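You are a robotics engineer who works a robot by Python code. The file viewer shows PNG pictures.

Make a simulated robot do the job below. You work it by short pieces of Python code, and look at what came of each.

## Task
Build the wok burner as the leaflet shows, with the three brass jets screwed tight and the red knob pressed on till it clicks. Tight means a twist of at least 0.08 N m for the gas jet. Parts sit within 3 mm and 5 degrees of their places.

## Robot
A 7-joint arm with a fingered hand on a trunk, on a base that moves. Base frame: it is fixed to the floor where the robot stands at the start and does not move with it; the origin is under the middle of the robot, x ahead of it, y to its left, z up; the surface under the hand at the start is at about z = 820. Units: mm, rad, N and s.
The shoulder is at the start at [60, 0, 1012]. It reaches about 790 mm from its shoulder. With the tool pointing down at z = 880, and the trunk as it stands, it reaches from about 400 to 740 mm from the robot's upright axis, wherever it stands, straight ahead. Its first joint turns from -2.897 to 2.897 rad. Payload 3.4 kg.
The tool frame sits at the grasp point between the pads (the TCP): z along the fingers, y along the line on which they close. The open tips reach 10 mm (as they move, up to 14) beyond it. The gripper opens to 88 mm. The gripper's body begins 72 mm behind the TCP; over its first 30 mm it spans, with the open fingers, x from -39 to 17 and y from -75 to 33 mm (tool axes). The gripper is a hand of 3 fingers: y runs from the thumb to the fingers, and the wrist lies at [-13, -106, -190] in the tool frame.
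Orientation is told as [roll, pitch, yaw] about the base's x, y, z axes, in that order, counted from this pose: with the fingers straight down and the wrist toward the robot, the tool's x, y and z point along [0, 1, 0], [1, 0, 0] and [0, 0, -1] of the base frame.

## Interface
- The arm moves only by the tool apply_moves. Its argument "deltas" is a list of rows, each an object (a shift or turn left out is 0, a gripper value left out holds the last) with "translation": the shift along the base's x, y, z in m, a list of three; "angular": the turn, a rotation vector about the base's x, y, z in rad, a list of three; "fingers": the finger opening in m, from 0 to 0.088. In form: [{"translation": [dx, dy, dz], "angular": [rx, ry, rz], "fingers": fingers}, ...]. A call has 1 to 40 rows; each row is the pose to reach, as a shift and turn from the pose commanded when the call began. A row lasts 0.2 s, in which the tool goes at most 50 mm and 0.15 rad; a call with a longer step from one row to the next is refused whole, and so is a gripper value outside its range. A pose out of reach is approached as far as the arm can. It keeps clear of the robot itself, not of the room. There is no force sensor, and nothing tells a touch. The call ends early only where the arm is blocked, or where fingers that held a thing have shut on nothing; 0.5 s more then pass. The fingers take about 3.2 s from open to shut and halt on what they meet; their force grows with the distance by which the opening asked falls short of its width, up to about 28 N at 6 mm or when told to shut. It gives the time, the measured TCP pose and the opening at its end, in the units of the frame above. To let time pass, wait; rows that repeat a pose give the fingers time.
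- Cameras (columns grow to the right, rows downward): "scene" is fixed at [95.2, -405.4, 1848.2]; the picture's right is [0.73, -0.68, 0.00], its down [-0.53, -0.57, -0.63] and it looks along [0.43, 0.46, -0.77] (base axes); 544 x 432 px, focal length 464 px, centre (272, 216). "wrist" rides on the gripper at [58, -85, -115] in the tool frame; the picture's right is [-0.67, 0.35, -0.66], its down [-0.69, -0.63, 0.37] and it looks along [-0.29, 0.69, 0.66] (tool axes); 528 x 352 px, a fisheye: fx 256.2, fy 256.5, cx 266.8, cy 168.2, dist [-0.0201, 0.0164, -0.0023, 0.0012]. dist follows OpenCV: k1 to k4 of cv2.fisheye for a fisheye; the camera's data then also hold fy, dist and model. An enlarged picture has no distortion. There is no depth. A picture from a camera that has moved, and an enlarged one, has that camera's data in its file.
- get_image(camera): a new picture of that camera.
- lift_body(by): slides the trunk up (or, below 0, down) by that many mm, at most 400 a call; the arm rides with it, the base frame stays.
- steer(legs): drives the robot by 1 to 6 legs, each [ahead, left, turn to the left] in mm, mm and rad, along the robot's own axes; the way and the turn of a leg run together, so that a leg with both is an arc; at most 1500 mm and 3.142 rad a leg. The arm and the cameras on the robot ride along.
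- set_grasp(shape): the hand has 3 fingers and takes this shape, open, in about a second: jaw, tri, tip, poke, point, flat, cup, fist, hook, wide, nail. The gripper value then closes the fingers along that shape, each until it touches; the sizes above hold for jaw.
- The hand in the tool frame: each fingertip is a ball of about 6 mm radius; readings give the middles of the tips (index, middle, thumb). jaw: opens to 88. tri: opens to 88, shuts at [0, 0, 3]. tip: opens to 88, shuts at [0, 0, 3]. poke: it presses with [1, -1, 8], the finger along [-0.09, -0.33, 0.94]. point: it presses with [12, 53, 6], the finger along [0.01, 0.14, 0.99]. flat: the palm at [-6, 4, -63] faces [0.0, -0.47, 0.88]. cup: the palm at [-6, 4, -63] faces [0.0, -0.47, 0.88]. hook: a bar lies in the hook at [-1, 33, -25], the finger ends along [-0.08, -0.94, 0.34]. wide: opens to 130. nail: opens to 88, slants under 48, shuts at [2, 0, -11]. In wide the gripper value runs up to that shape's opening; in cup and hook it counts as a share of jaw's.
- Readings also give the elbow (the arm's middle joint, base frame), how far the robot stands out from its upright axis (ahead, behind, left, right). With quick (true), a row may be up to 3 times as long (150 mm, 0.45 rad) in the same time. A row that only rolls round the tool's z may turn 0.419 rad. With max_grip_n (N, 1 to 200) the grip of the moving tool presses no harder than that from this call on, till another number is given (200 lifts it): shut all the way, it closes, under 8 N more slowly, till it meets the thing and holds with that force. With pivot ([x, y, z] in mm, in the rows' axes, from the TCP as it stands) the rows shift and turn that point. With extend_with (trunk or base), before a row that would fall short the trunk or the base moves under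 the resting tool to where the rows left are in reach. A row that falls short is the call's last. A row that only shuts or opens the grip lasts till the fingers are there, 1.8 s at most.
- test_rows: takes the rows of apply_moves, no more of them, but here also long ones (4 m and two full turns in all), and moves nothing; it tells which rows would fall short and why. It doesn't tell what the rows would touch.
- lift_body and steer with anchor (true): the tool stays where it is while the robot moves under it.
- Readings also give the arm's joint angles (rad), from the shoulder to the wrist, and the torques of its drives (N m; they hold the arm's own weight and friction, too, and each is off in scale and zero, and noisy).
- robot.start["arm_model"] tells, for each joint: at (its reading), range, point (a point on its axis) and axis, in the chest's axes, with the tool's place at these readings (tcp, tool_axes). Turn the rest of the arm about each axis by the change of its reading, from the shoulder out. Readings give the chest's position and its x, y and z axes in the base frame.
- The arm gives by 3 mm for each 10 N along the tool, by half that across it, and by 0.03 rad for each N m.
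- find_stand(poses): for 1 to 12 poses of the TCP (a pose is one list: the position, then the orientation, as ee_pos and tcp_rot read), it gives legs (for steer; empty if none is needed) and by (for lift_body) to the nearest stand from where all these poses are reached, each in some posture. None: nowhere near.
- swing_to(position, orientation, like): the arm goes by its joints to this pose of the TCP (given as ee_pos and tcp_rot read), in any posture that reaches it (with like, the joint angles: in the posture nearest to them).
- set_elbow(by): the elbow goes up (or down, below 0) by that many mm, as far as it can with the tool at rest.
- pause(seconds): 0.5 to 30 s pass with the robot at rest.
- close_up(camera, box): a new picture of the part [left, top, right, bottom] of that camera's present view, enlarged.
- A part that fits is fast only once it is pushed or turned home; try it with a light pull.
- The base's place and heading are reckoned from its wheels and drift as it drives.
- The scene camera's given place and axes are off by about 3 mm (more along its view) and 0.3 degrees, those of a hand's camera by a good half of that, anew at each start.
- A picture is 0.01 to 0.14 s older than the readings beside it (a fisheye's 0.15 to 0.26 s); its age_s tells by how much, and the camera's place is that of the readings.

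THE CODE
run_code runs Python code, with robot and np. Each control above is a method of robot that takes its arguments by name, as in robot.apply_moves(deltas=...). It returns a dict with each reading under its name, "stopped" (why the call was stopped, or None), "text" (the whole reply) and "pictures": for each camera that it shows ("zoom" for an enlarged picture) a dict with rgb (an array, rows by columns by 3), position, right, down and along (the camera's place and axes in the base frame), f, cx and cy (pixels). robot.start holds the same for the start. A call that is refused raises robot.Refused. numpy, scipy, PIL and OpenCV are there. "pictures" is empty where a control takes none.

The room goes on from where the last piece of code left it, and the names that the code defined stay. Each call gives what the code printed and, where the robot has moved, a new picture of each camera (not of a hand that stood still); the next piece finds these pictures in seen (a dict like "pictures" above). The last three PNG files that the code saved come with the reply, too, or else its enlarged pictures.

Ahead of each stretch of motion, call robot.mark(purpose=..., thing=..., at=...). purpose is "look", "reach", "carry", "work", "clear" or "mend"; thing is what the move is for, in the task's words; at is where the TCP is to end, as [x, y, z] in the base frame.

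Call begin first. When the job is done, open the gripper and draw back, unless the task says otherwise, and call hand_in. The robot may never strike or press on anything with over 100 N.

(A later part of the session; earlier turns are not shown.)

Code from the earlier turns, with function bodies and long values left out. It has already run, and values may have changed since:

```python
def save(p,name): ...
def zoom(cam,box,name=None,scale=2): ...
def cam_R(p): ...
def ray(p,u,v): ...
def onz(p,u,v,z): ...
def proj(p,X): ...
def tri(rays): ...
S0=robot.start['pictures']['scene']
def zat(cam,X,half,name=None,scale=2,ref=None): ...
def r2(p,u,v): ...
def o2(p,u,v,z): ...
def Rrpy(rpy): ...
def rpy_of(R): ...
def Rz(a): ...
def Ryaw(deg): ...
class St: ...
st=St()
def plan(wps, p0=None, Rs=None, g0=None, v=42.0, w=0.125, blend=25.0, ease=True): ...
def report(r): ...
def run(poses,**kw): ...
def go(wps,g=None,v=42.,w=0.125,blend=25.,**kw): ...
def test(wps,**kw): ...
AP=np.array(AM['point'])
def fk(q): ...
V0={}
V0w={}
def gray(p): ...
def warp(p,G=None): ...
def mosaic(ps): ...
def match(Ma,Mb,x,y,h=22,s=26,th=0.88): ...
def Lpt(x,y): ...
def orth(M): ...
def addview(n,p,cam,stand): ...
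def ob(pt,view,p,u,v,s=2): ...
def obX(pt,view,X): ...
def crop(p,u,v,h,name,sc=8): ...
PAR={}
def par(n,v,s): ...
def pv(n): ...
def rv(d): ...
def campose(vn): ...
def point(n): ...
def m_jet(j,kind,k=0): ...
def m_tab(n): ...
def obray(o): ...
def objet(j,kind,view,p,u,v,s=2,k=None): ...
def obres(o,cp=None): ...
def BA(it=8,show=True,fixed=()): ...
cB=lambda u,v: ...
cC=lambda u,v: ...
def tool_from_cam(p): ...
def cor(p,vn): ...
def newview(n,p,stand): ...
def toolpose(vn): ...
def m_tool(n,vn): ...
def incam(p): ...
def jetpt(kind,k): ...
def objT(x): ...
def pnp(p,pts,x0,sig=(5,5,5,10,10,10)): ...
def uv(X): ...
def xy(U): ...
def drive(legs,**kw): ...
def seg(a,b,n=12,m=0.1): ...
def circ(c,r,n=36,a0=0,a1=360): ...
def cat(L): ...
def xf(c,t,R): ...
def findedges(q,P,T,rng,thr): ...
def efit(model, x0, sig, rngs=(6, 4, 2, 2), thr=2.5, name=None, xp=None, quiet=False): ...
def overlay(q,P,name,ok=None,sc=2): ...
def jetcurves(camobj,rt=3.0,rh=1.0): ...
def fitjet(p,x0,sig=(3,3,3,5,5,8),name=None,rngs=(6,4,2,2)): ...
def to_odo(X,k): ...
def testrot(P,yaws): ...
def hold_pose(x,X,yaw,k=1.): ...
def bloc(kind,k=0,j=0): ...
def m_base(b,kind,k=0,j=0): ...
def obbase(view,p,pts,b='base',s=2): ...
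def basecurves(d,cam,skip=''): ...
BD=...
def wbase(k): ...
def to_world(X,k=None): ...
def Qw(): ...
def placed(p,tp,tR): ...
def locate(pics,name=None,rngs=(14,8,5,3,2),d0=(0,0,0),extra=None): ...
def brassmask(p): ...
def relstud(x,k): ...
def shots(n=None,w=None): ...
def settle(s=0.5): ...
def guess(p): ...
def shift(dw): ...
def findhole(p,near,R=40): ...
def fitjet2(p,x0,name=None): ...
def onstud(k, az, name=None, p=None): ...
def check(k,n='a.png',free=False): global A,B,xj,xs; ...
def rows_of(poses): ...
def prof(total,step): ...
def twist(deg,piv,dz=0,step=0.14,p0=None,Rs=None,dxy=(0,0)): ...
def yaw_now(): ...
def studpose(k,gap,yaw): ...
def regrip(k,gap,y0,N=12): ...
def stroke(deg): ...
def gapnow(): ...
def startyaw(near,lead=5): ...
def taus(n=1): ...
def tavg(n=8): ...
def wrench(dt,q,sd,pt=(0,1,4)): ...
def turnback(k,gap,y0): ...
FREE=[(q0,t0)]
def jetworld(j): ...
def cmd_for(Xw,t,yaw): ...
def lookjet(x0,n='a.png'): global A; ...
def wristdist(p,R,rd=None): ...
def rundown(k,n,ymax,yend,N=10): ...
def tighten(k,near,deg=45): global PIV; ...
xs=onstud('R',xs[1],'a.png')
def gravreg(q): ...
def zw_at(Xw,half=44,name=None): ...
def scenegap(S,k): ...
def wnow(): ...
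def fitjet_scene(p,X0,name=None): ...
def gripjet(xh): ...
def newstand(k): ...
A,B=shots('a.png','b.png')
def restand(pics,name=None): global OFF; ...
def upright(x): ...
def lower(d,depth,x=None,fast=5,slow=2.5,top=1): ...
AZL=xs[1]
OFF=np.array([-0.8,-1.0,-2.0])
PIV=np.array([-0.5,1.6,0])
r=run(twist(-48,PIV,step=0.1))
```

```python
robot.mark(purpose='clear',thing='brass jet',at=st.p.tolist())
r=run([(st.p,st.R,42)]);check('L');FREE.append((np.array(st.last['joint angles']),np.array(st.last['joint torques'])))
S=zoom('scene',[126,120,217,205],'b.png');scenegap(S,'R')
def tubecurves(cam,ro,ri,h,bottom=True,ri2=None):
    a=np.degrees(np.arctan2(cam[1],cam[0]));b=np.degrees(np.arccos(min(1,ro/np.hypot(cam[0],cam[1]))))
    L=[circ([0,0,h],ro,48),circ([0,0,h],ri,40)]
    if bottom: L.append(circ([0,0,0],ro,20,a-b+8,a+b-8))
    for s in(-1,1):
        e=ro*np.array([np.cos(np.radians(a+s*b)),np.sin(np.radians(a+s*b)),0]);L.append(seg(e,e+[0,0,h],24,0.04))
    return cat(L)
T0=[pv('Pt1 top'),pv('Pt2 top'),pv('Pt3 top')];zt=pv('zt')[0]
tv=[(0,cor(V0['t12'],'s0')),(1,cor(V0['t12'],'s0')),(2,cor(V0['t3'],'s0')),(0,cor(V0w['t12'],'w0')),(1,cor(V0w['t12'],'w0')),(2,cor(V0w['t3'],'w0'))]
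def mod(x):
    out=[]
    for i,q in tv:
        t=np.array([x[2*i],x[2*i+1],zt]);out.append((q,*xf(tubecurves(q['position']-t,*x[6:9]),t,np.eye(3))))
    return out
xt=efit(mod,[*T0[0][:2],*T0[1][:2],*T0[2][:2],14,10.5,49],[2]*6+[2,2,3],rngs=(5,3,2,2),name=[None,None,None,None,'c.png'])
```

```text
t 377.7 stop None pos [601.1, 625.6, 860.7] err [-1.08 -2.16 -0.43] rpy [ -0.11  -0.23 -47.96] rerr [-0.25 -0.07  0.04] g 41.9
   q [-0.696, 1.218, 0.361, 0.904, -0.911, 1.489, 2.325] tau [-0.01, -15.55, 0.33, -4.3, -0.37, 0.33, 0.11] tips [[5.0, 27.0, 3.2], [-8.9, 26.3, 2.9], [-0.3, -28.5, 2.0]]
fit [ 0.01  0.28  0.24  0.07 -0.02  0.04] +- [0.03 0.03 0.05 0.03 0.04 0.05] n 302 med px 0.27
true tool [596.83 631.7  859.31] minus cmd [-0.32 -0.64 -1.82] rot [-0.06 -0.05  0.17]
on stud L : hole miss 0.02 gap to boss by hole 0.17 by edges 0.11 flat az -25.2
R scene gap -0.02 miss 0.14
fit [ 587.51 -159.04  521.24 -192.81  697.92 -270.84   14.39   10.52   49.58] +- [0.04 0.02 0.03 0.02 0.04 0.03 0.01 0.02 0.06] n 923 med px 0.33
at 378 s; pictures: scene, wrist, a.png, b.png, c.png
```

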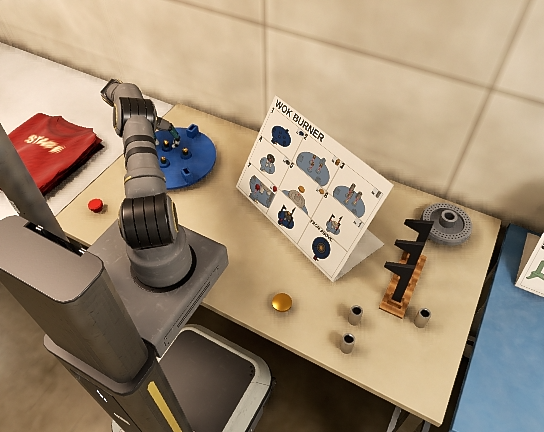

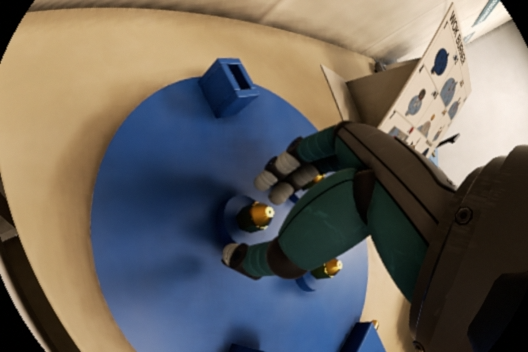

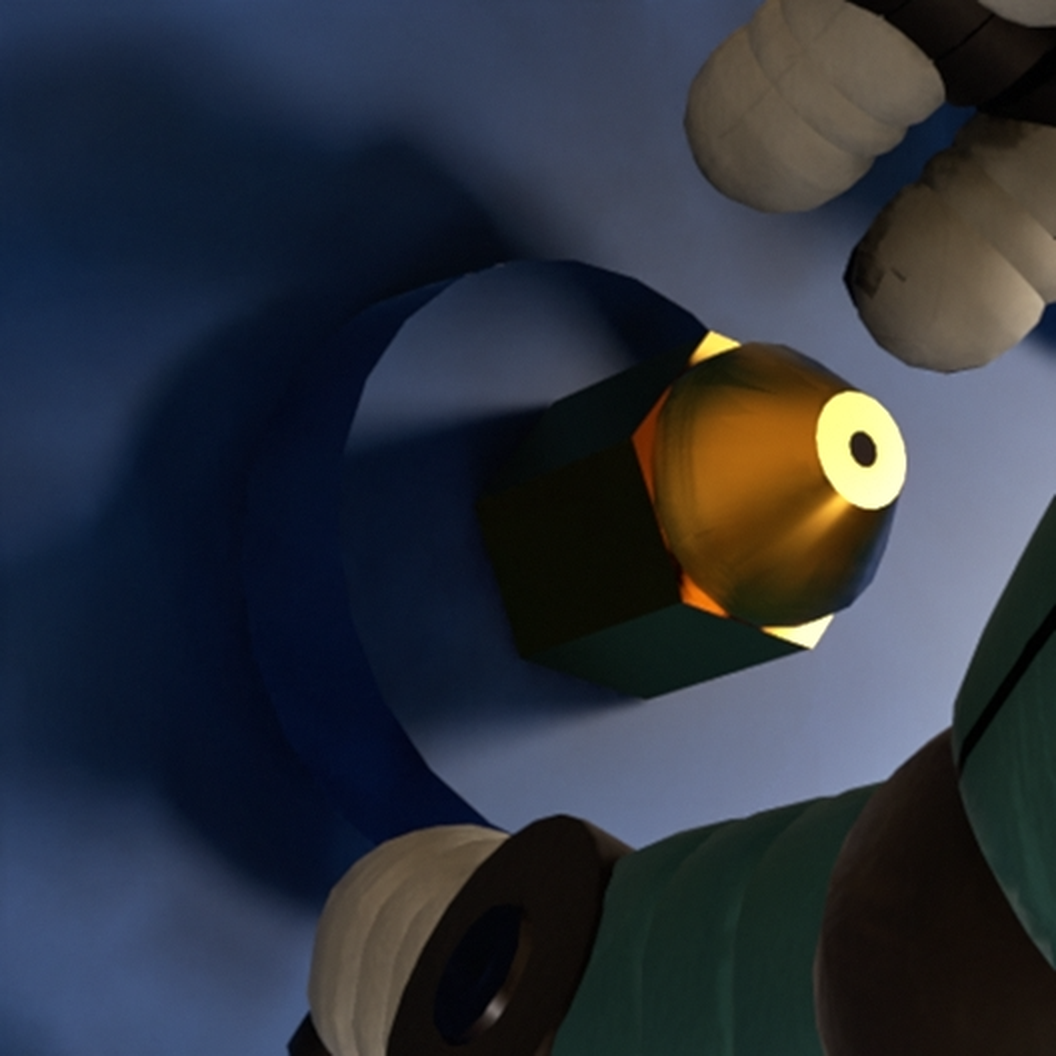

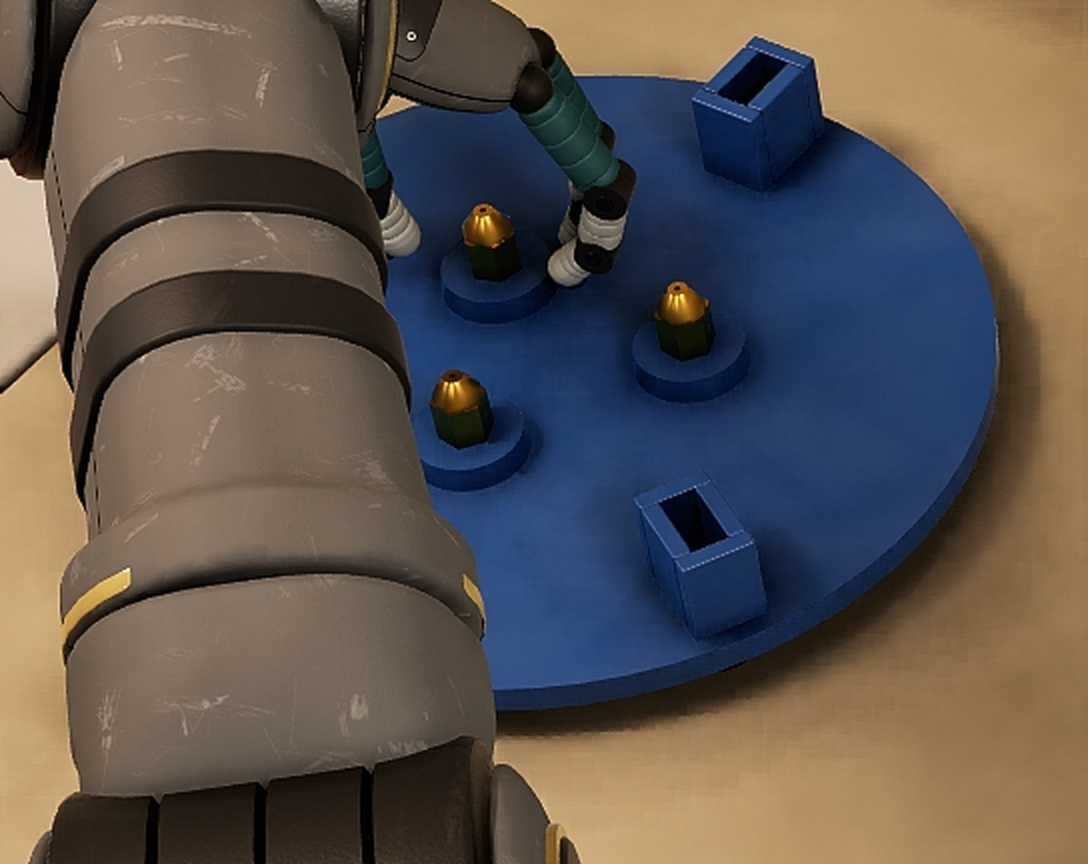

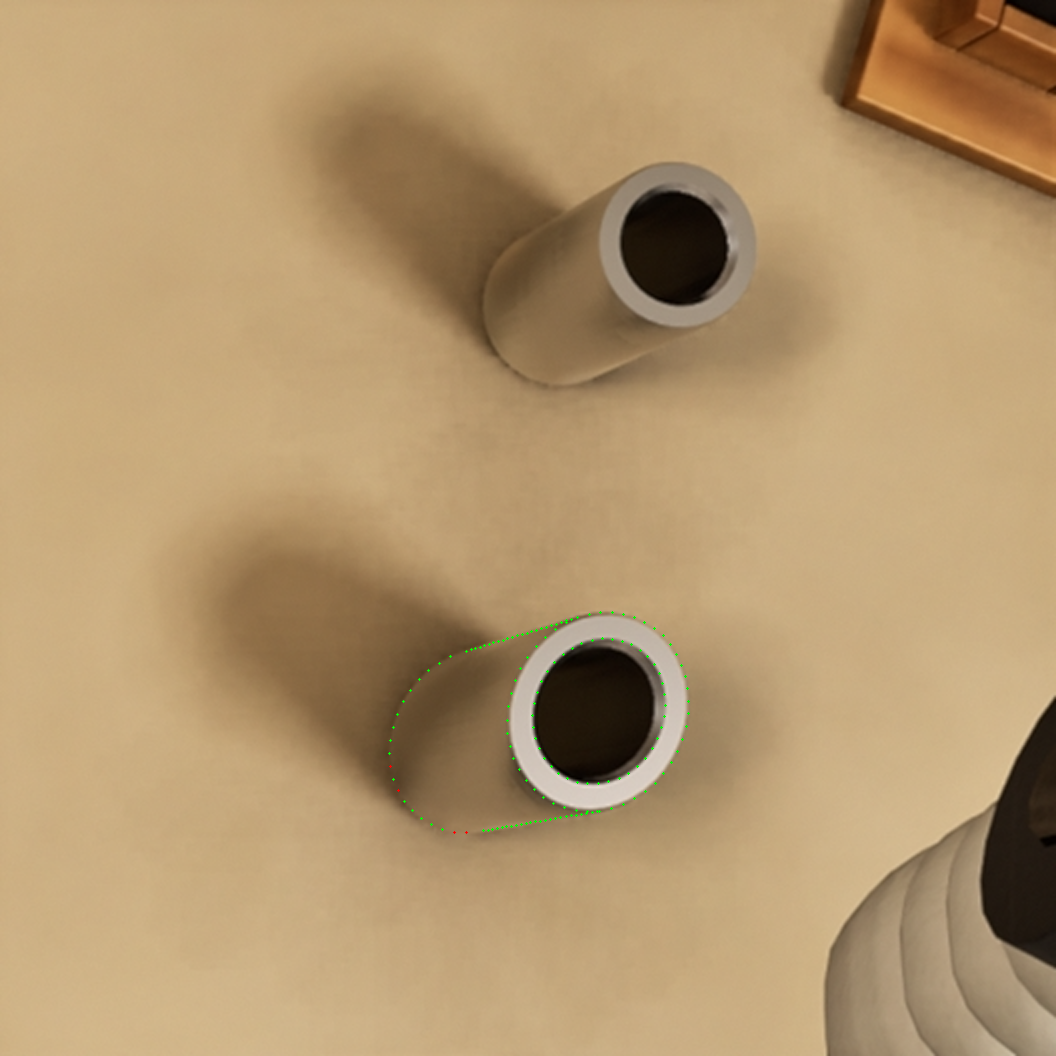

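```python
from scipy.spatial import cKDTree
TD=xt[6:9].copy();TUBES=[np.array([xt[2*i],xt[2*i+1],zt]) for i in range(3)]
def quad(a,b,c,d,s=6):
    a,b,c,d=map(lambda x:np.array(x,float),(a,b,c,d));n=int(max(np.linalg.norm(b-a),np.linalg.norm(c-d))/s)+2;m=int(max(np.linalg.norm(d-a),np.linalg.norm(c-b))/s)+2
    U,V=np.meshgrid(np.linspace(0,1,n),np.linspace(0,1,m));U=U.reshape(-1,1);V=V.reshape(-1,1);return (1-V)*((1-U)*a+U*b)+V*((1-U)*d+U*c)
def cyl(c,r,z0,z1,s=4):
    P=[circ([c[0],c[1],z],r,max(8,int(2*np.pi*r/s)))[0] for z in np.linspace(z0,z1,int((z1-z0)/s)+2)]+[circ([c[0],c[1],z1],q,max(6,int(2*np.pi*q/s)))[0] for q in np.arange(1,r,s)];return np.vstack(P)
LPs=np.array([pv(n) for n in PAR if n.startswith('PL')]);c_=LPs.mean(0);nL=np.linalg.svd(LPs-c_)[2][2]
def onleaf(u,v): o,d_=ray(cor(S0,'s0'),u,v);return o+d_*((c_-o)@nL)/(d_@nL)
LC=[onleaf(*p) for p in[(235.5,186),(333,281),(393.5,185),(275,95)]];print([uv(c) for c in LC])
bk=pv('Pleaf back corner');OB={'leaflet':np.vstack([quad(*LC),quad(LC[2],LC[3],bk+LC[0]-LC[1],bk)])}
for i in range(3):
    a=pv(f'Psup{i+1} tip top far');b=pv(f'Psup{i+1} heel top far');e=(a-b)*[1,1,0];e/=np.linalg.norm(e)
    P=np.vstack([quad(a,b,b-[0,0,60],a-[0,0,12],4),quad(b,b+e*22-[0,0,12],[*(b+e*22)[:2],zt],[*b[:2],zt],4)]);OB[f'sup{i+1}']=np.vstack([P,P-xy([10,0,0])])
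    OB[f't{i+1}']=cyl(TUBES[i],14.5,zt,zt+50)
bc=pv('base')[:2]
OB['burner']=np.vstack([cyl(bc,136,zt,840,8)]+[cyl(wbase(('stud',k)),9,848,870) for k in 'LFR']+[cyl((wbase(('sock',k,'i+'))+wbase(('sock',k,'o-')))/2,20,840,870) for k in 'BLR']+[cyl(wbase(('spin',)),4,855,876),cyl(wbase(('spin',)),34,820,860)])
OB['wall']=quad(xy([1020,-700,820]),xy([1020,700,820]),xy([1020,700,1400]),xy([1020,-700,1400]),20)
def handspheres(g):
    h=g/2;S=[]
    for x0,x1 in((5,9),(-9,-14)): S+=[(x0,h+6,3,6),(x0,h+13,-9,7),((x0+x1)/2,h*.85+22,-27,9),(x1,h*.45+24,-48,9),(x1,23,-70,11)]
    S+=[(0,-h-7,2,7),(0,-h*.9-15,-14,9),(0,-h*.6-24,-30,9),(0,-h*.45-30,-46,11),(-3,-30,-70,17),(-5,0,-88,27),(-8,-25,-100,30),(-11,-48,-118,32),(-13,-68,-140,38),(-13,-88,-165,40),(-13,-106,-190,52),(62,-95,-125,21),(30,-90,-140,14)]
    return np.array(S,float)
def clearance(poses,held=None,ignore=(),g=None,sh=None):
    res={};trees={k:cKDTree(v) for k,v in OB.items() if k not in ignore};wd=[]
    C=np.array(st.last['chest axes']).T;sh0=np.array(st.last['chest position'])+C@AP[1] if sh is None else sh
    for i,(p,R,gg) in enumerate(poses):
        S=handspheres(g if g is not None else (gg if gg is not None else st.g))
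        if held is not None: S=np.vstack([S,held])
        P=p+S[:,:3]@R.T;rad=S[:,3];w=p+R@np.array([-13,-106,-190.]);D=np.linalg.norm(w-sh0);wd.append(D)
        e=(w-sh0)/D;a=(263**2-312**2+D*D)/(2*D);up=np.array([0,0,1.])-e*e[2];up/=np.linalg.norm(up);el=sh0+e*a+0.6*up*np.sqrt(max(0,263**2-a*a))
        P=np.vstack([P,[w+(el-w)*t for t in(.15,.3,.5,.7,1)]]);rad=np.r_[rad,42,42,42,48,58]
        P=np.array([to_world(x) for x in P])
        for k,T in trees.items():
            dd=T.query(P)[0]-rad;j=dd.argmin()
            if k not in res or dd[j]<res[k][0]: res[k]=(round(dd[j]),i,int(j))
    print('rows',len(poses),'wrist dist',round(min(wd)),round(max(wd)),{k:v for k,v in res.items() if v[0]<70})
def shoulder(): return np.array(st.last['chest position'])+np.array(st.last['chest axes']).T@AP[1]
def polar(az,rad,z,rel):
    s=shoulder();return (np.array([s[0]+rad*np.cos(np.radians(az)),s[1]+rad*np.sin(np.radians(az)),z]),Ryaw(az+rel),None)
GT=np.array([-1,0,39.])
p,R=cmd_for(TUBES[1],GT+[0,0,38],-27)
wp=[(st.p+[0,0,55],None,None),polar(42,420,990,-25),polar(10,365,1060,10),polar(-25,350,1060,35),polar(-52,400,1000,35),(p+[0,0,35],R,None),(p,R,None)]
ps=plan(wp,blend=30);clearance(ps,g=44);test(wp,blend=30)
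```

```text
[array([741.53, 142.14, 823.36]), array([ 578.11, -248.61,  826.51]), array([ 714.34, -307.  , 1084.4 ]), array([ 878.28,   82.61, 1082.84])]
rows 32 wrist dist 288 543 {'leaflet': (69, 16, 6), 't1': (42, 31, 0), 't2': (24, 31, 10), 'burner': (12, 0, 0)}
32 rows every row is in reach
fingertips at the last pose, as now bent (base frame): [[547.0, -204.0, 894.0], [541.0, -216.0, 894.0], [496.0, -183.0, 895.0]]
at 378 s; pictures: scene, wrist
```

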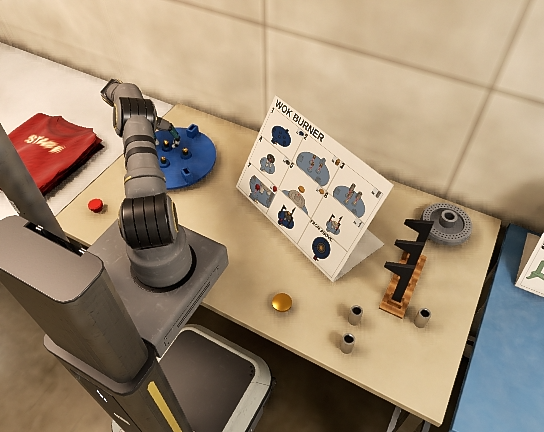

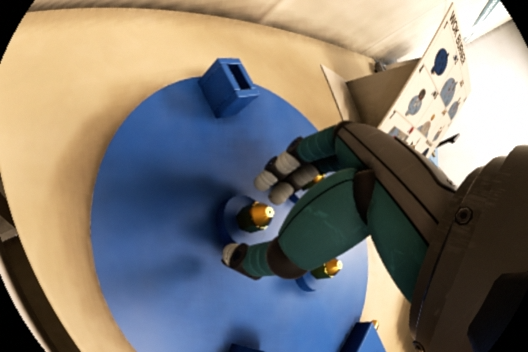

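```python
wp=[(st.p+[0,0,55],None,None),polar(42,410,985,-86),polar(10,355,1050,-48),polar(-25,350,1050,-7),polar(-52,400,995,24),(p+[0,0,35],R,None),(p,R,None)]
ps=plan(wp,blend=30);clearance(ps,g=46);test(wp,blend=30)
robot.mark(purpose='reach',thing='steel tube',at=(p-[0,0,38]).tolist())
r=go(wp,blend=30,g=46)
def fittube(p,x0,sig=(4,4,2,.3,.3),name=None,rngs=(25,14,8,4,2,2),dims=(.01,.01,.01),mask=None):
    q=incam(p);q['mask']=mask
    def mod(x):
        t,R=objT([*x[:5],0]);return [(q,*xf(tubecurves(R.T@(q['position']-t),*x[5:8]),t,R))]
    return efit(mod,[*x0[:5],*TD],[*sig,*dims],rngs=rngs,name=name,thr=2)
settle();FREE.append((np.array(st.last['joint angles']),np.array(st.last['joint torques'])))
A=zoom('wrist',[170,175,280,285],'b.png')
xh=fittube(A,[*(GT+[0,0,38]),0,0],name='a.png',dims=(.1,.3,.5))
```

```text
rows 26 wrist dist 268 543 {'t1': (42, 25, 0), 't2': (24, 25, 10), 'burner': (14, 0, 0)}
26 rows every row is in reach
fingertips at the last pose, as now bent (base frame): [[547.0, -204.0, 894.0], [541.0, -216.0, 894.0], [496.0, -183.0, 895.0]]
t 385.0 stop None pos [520.9, -196.1, 896.7] err [-0.49 -1.19 -0.42] rpy [  0.11  -0.06 -27.1 ] rerr [ 0.08 -0.1  -0.1 ] g 45.1
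   q [-0.747, -0.801, -2.204, 1.984, -0.438, 0.218, -0.572] tau [-0.39, 9.04, 2.88, -2.98, 0.04, -0.31, 0.15] tips [[4.8, 28.8, 3.9], [-9.1, 28.9, 3.2], [-0.5, -30.0, 2.4]]
fit [-0.87 -1.11 77.9   0.43  0.27 14.34 10.68 49.71] +- [0.3  0.41 0.95 0.09 0.12 0.08 0.06 0.32] n 153 med px 0.26
at 386 s; pictures: scene, wrist, b.png, a.png
```

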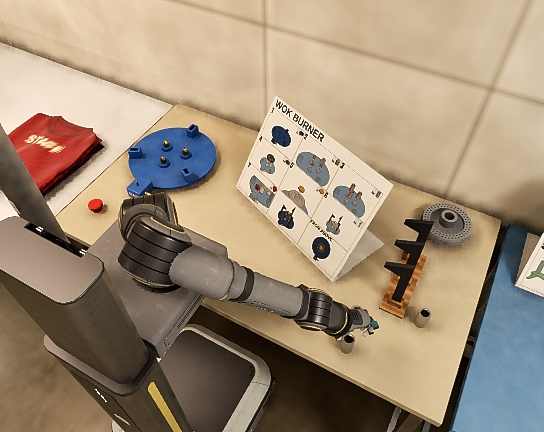

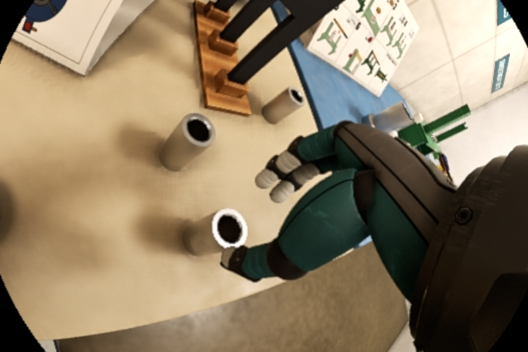

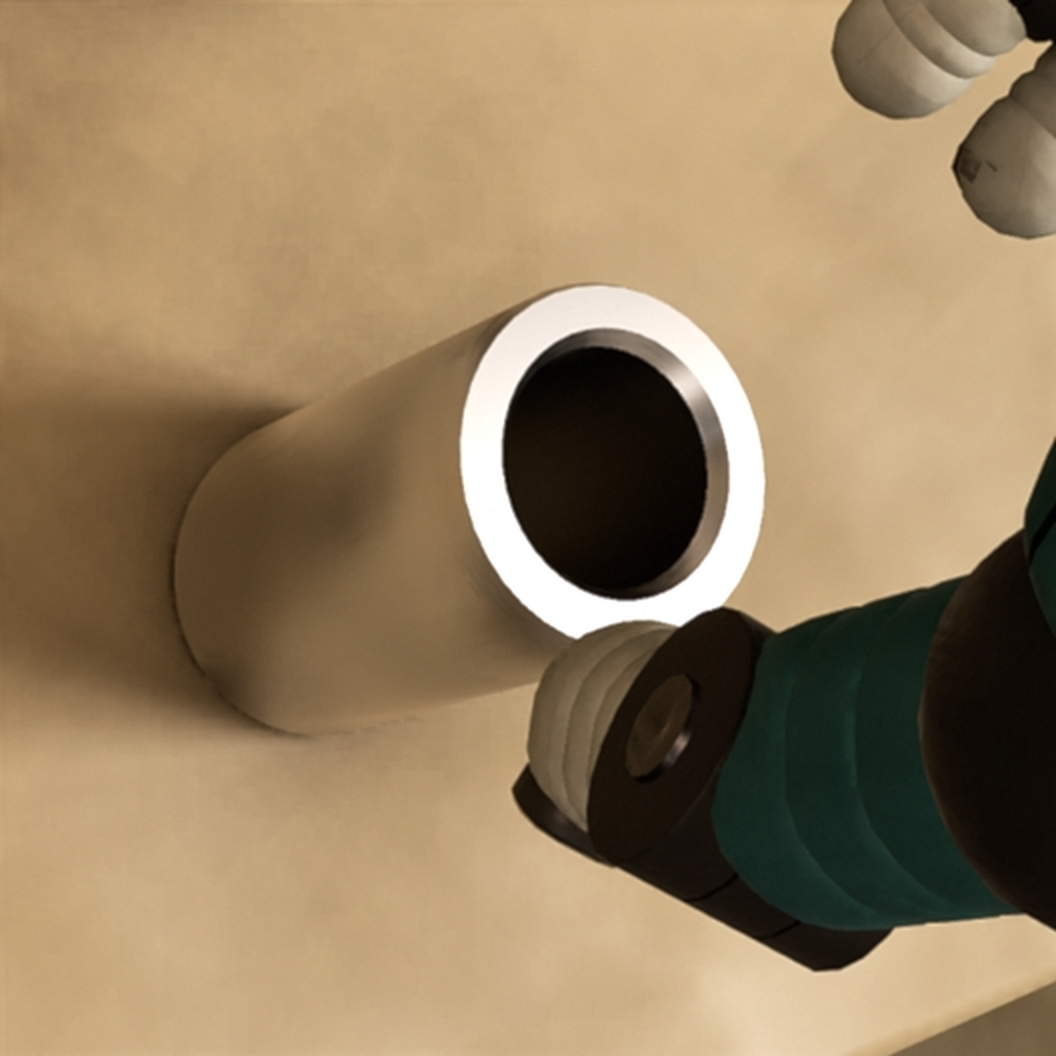

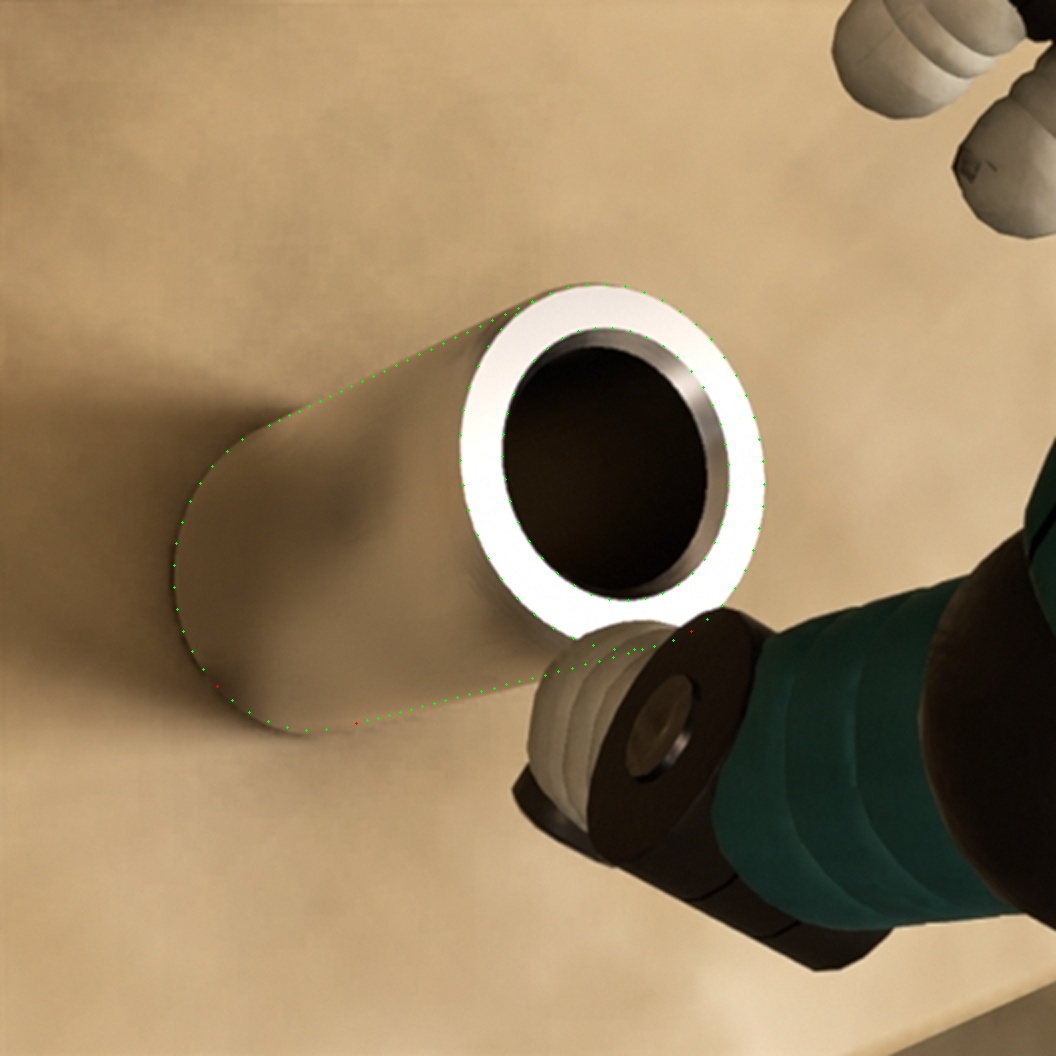

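```python
TD=xh[5:8].copy()
RK1=[zoom('wrist',[170,0,330,130]),zoom('wrist',[150,80,320,200])];RK1pose=guess(RK1[0]);RK1x=xh.copy()
GT=np.array([-1,0,40.5])
def gripat(x,G,N=7,v=12):
    d=st.R@(np.array(x[:3])-G);p=st.p+d
    run(plan([(st.p+[d[0],d[1],d[2]*.4],None,None),(p,None,None)],v=v,blend=3));return run([(p,st.R,0)],max_grip_n=N)
r=gripat(xh,GT)
A=zoom('wrist',[185,165,295,275],'b.png');xh=fittube(A,[*GT,0,0],sig=(3,3,1,3,3),name='a.png',rngs=(14,8,4,2,2))
```

```text
t 387.1 stop None pos [520.6, -195.0, 860.0] err [ 0.13 -0.71  0.28] rpy [  0.11   0.   -26.99] rerr [ 0.1  -0.05  0.01] g 45.1
   q [-0.819, -0.878, -2.304, 1.97, -0.476, 0.136, -0.578] tau [-0.01, 8.76, 2.69, -2.92, 0.0, -0.31, 0.08] tips [[4.8, 28.8, 3.9], [-9.1, 28.9, 3.2], [-0.5, -30.0, 2.4]]
t 389.1 stop None pos [520.4, -195.2, 860.1] err [-0.07 -0.91  0.38] rpy [  0.06  -0.17 -27.16] rerr [-0.03 -0.18 -0.16] g 22.3
   q [-0.817, -0.878, -2.304, 1.97, -0.476, 0.136, -0.578] tau [-0.03, 9.04, 2.83, -2.84, 0.02, -0.23, 0.09] tips [[5.7, 15.8, 3.1], [-8.6, 15.3, 3.1], [0.4, -19.9, 2.7]]
fit [-1.63  0.05 40.48  0.44  0.32 14.33 10.68 49.71] +- [0.06 0.08 0.11 0.06 0.06 0.01 0.01 0.01] n 125 med px 0.33
at 389 s; pictures: scene, wrist, b.png, a.png
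```

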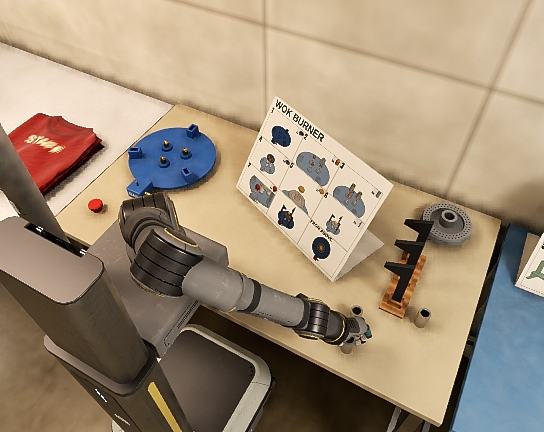

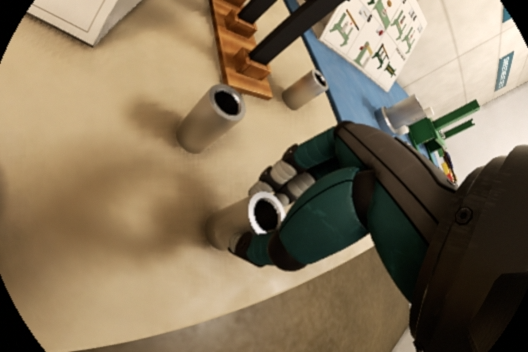

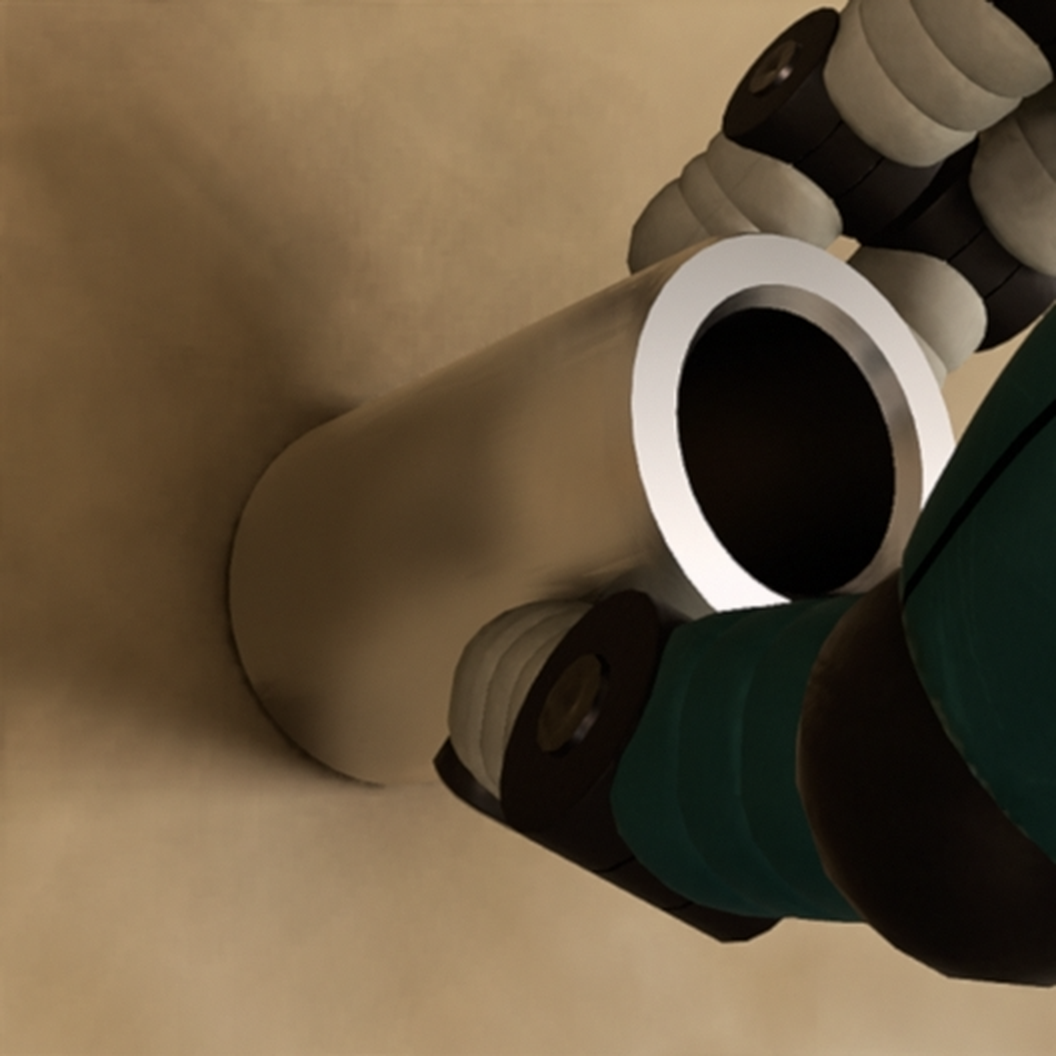

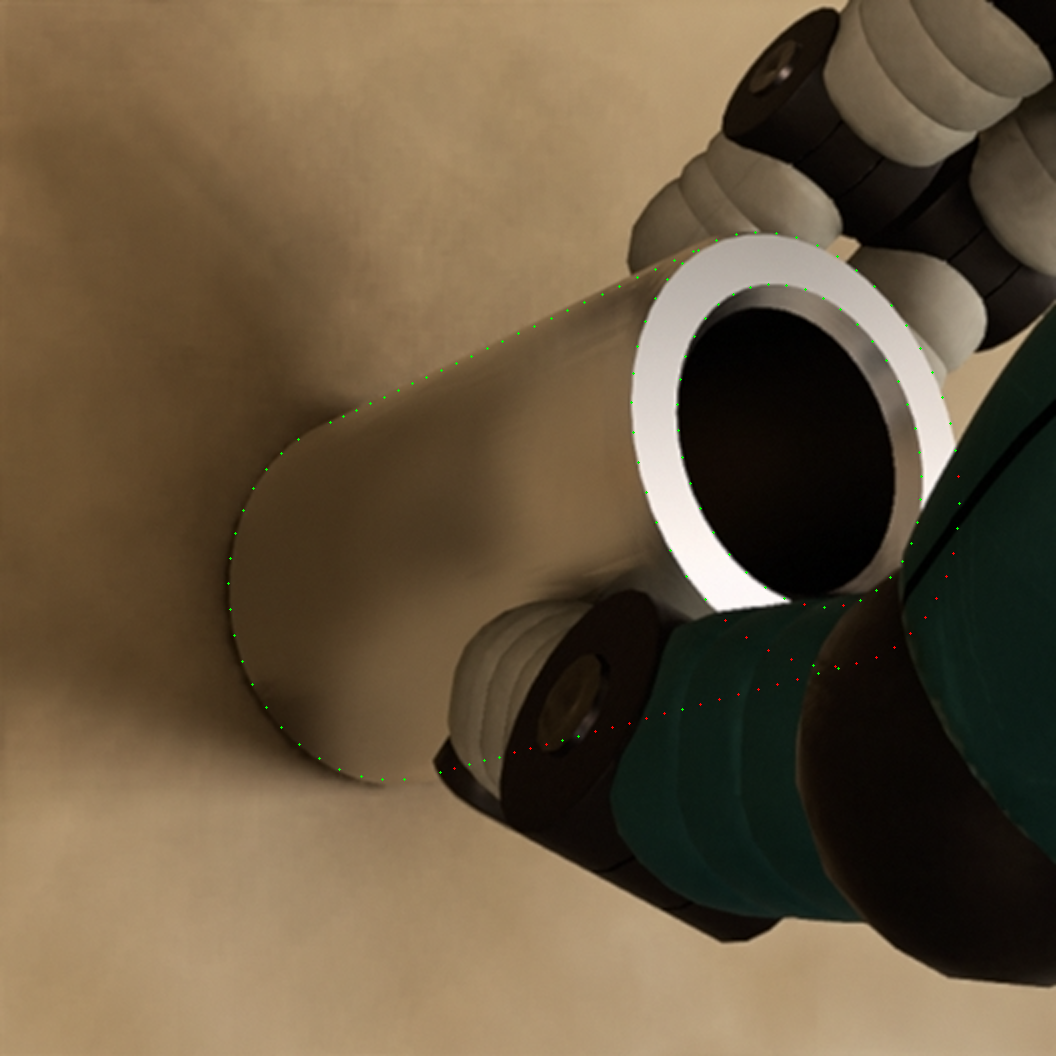

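```python
def tubecurves(cam,ro,ri,h,bottom=True):
    rs=ro+0.33;a=np.degrees(np.arctan2(cam[1],cam[0]));b=np.degrees(np.arccos(min(1,rs/np.hypot(cam[0],cam[1]))))
    L=[circ([0,0,h],ro,48),circ([0,0,h],ri,40)]
    if bottom: L.append(circ([0,0,0.2],rs,30,a-b+8,a+b-8))
    for s in(-1,1):
        e=rs*np.array([np.cos(np.radians(a+s*b)),np.sin(np.radians(a+s*b)),0]);L.append(seg(e,e+[0,0,h],24,0.04))
    return cat(L)
xh=fittube(A,xh,sig=(3,3,.3,.3,.3),rngs=(4,2,2),dims=(.05,.1,.3));TD=xh[5:8].copy()
def tubeheld(x): return np.array([(x[0],x[1],x[2]-z,16) for z in(8,22,40)])
def carrytube(k,yaw,name,start=None):
    x=[*xh[:5],0];S_=wbase(('stud',k)).copy();S_[2]=BD[1]+22.2+5
    p,R=hold_pose(x,to_odo(S_-OFF,2),yaw,k=0);y0=yaw_now()
    wp=[(st.p+[0,0,70],None,None)]+(start or [polar(-50,395,1015,y0+50+5)])+[polar(-22,350,1060,-10+22),polar(12,355,1060,yaw*.3-12),polar(42,420,1010,yaw-42),(p+[0,0,35],R,None),(p,R,None)]
    clearance(plan(wp,blend=28),held=tubeheld(x),ignore=[name],g=24);test(wp,blend=28)
    return wp,p
wp,p=carrytube('L',20,'t2')
```

```text
fit [-1.96  0.23 40.6   0.16  0.28 14.3  10.7  49.67] +- [0.1  0.14 0.25 0.06 0.08 0.03 0.03 0.14] n 136 med px 0.19
rows 27 wrist dist 271 431 {'t1': (37, 0, 1), 'burner': (-1, 26, 23)}
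27 rows every row is in reach
fingertips at the last pose, as now bent (base frame): [[615.0, 637.0, 915.0], [620.0, 624.0, 915.0], [583.0, 620.0, 915.0]]
at 389 s; pictures: scene, wrist
```

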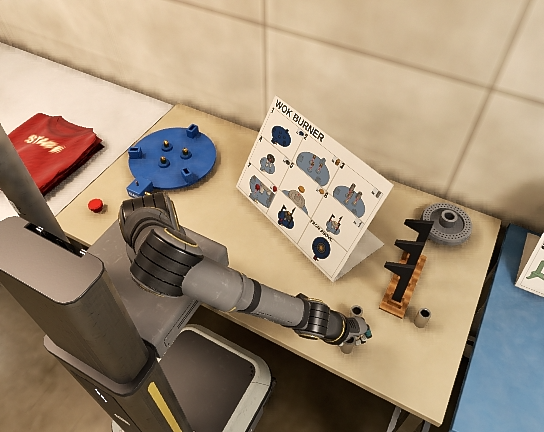

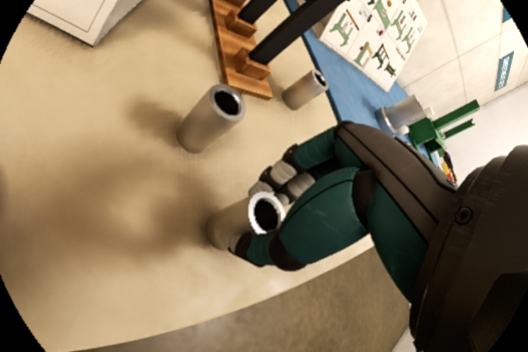

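```python
def relto(x,Xw):
    t,Ro=objT([*x[:5],0]);d=st.tp+st.tR@t-Xw;z=st.tR@Ro[:,2];print('foot minus target',d,'tilt',np.degrees(z[:2]));return d
def bosstop(k): S_=wbase(('stud',k)).copy();S_[2]=BD[1];return S_
def checktube(k,n='a.png',extra=None):
    global A,B,xh
    settle();A=zoom('wrist',[180,165,295,280]);B=zoom('wrist',[60,50,370,352]);locate([B],name='b.png',extra=extra)
    xh=fittube(A,xh,sig=(3,3,1.5,4,4),name=n,rngs=(12,7,4,2,2));return relto(xh,bosstop(k))
robot.mark(purpose='carry',thing='steel tube',at=(p-[0,0,27]).tolist())
r=go(wp,blend=28,max_grip_n=10);d=checktube('L')
```

```text
t 395.7 stop None pos [599.8, 627.6, 918.3] err [-2.19 -0.4   0.66] rpy [ 0.06  0.11 19.82] rerr [ 0.01  0.13 -0.18] g 20.6
   q [-0.553, 0.658, 0.302, 1.71, -1.222, 0.627, 1.693] tau [0.19, -13.68, 0.28, -4.61, -0.3, 0.11, 0.08] tips [[5.4, 15.7, 4.1], [-8.6, 15.3, 3.1], [0.8, -17.5, 1.5]]
fit [-0.6   0.96  0.21  0.05  0.    0.08] +- [0.11 0.09 0.08 0.05 0.06 0.07] n 328 med px 0.12
true tool [595.43 633.14 916.24] minus cmd [-1.53  0.56 -1.39] rot [ 0.04  0.08 -0.07]
fit [-1.13 -0.22 40.82  1.16  1.02 14.29 10.7  49.67] +- [0.05 0.06 0.11 0.05 0.06 0.01 0.01 0.01] n 140 med px 0.27
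foot minus target [-1.5   2.22 27.59] tilt [ 1.44 -0.78]
at 396 s; pictures: scene, wrist, b.png, a.png
```

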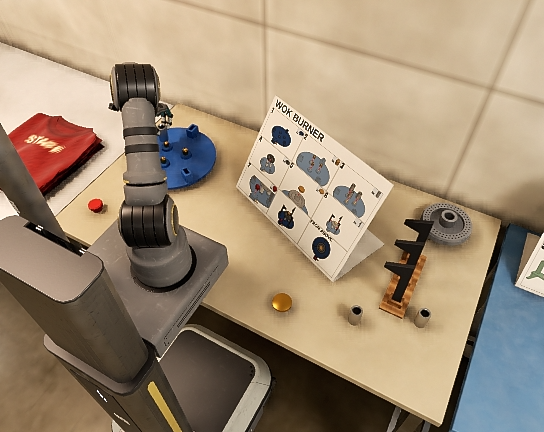

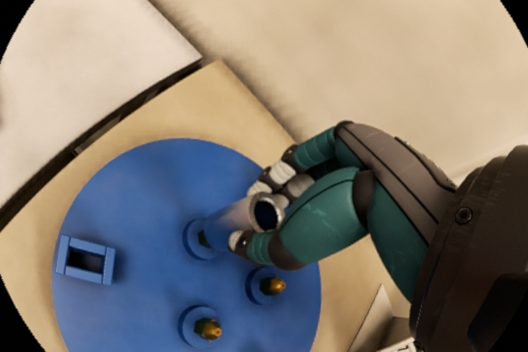

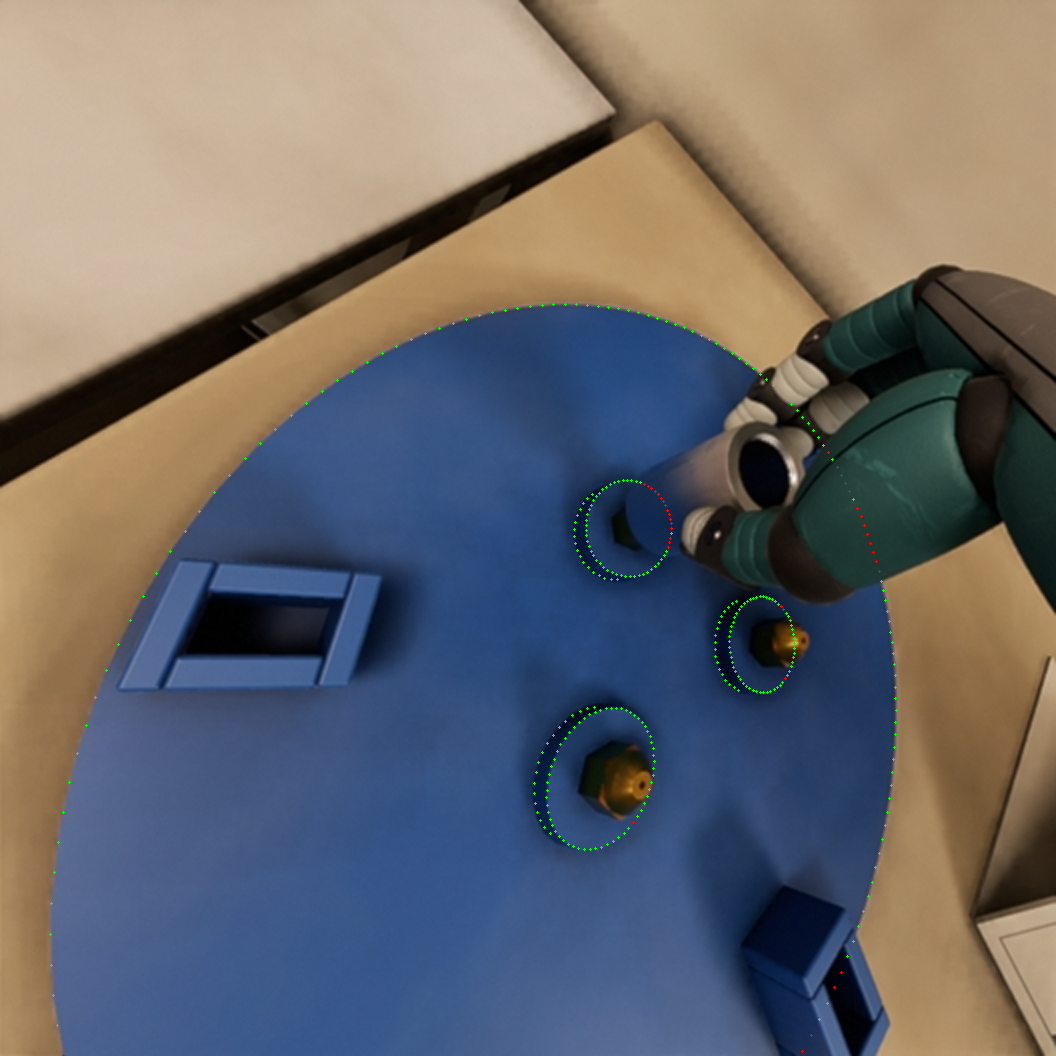

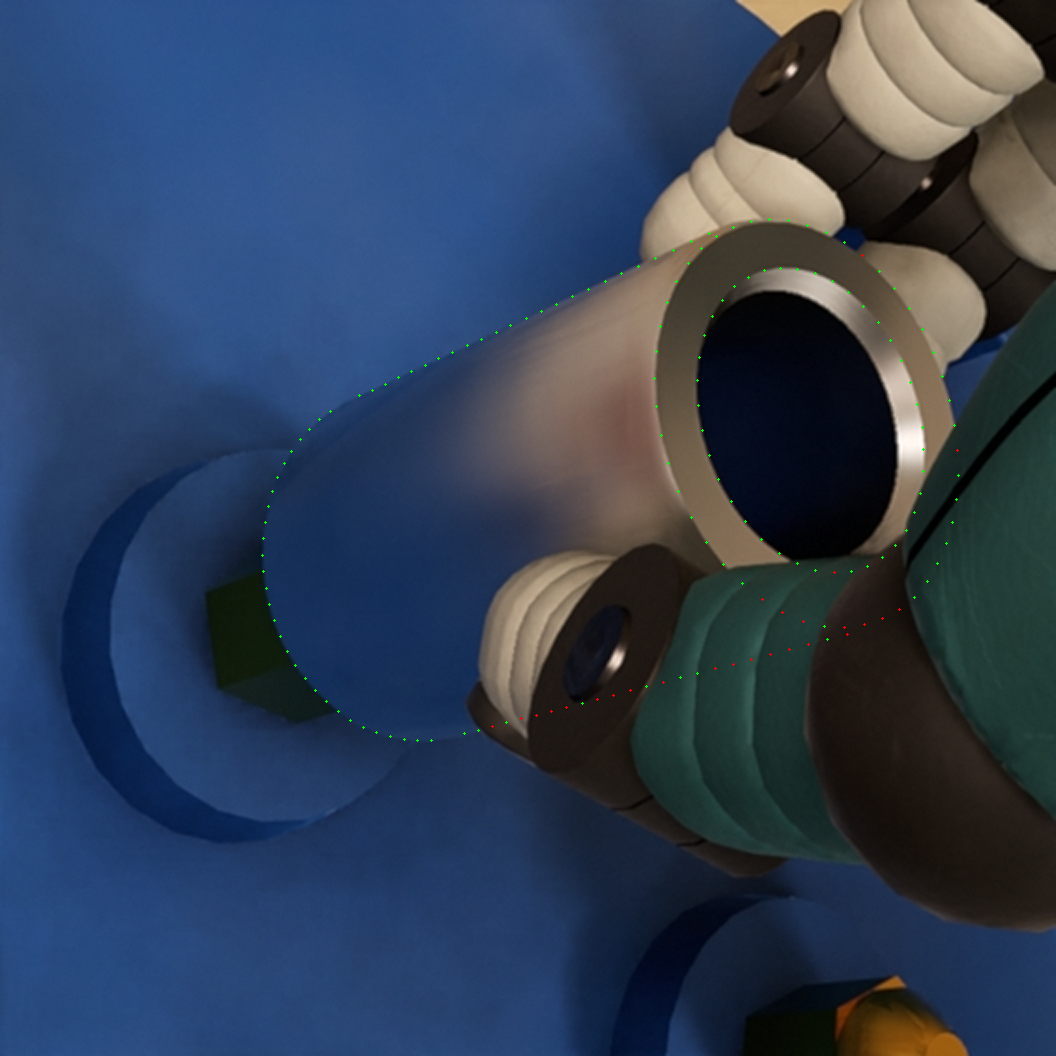

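```python
r=lower(d,1.2,[*xh[:5],0],fast=4,slow=4,top=18);d=checktube('L');wnow()
```

```text
t 398.1 stop None pos [602.0, 625.7, 889.9] err [-0.46 -0.64  1.09] rpy [-1.26 -1.09 19.88] rerr [-0.02 -0.02 -0.13] g 21.1
   q [-0.606, 0.721, 0.243, 1.71, -1.321, 0.609, 1.805] tau [-0.21, -12.52, -0.43, -4.33, -0.36, 0.21, 0.11] tips [[4.7, 14.9, 3.6], [-9.9, 15.5, 2.6], [-0.7, -18.9, 2.0]]
fit [ 0.48  0.06  0.67  0.07 -0.    0.09] +- [0.08 0.07 0.07 0.04 0.05 0.07] n 326 med px 0.16
true tool [597.55 630.63 887.94] minus cmd [ 0.11 -0.28 -0.88] rot [-0.04  0.01 -0.09]
fit [-1.17 -0.33 40.58  2.29  1.28 14.29 10.7  49.67] +- [0.05 0.07 0.11 0.05 0.06 0.01 0.01 0.01] n 144 med px 0.3
foot minus target [ 1.59 -0.98 -0.44] tilt [ 0.57 -0.89]
wrench by hand [-0.547, -1.138, 0.923, 0.018, 0.025, 0.024] +- [0.499, 0.456, 0.501, 0.083, 0.085, 0.056] res [ 0.   -0.02 -0.06 -0.01  0.01 -0.01 -0.  ]
at 399 s; pictures: scene, wrist, b.png, a.png
```

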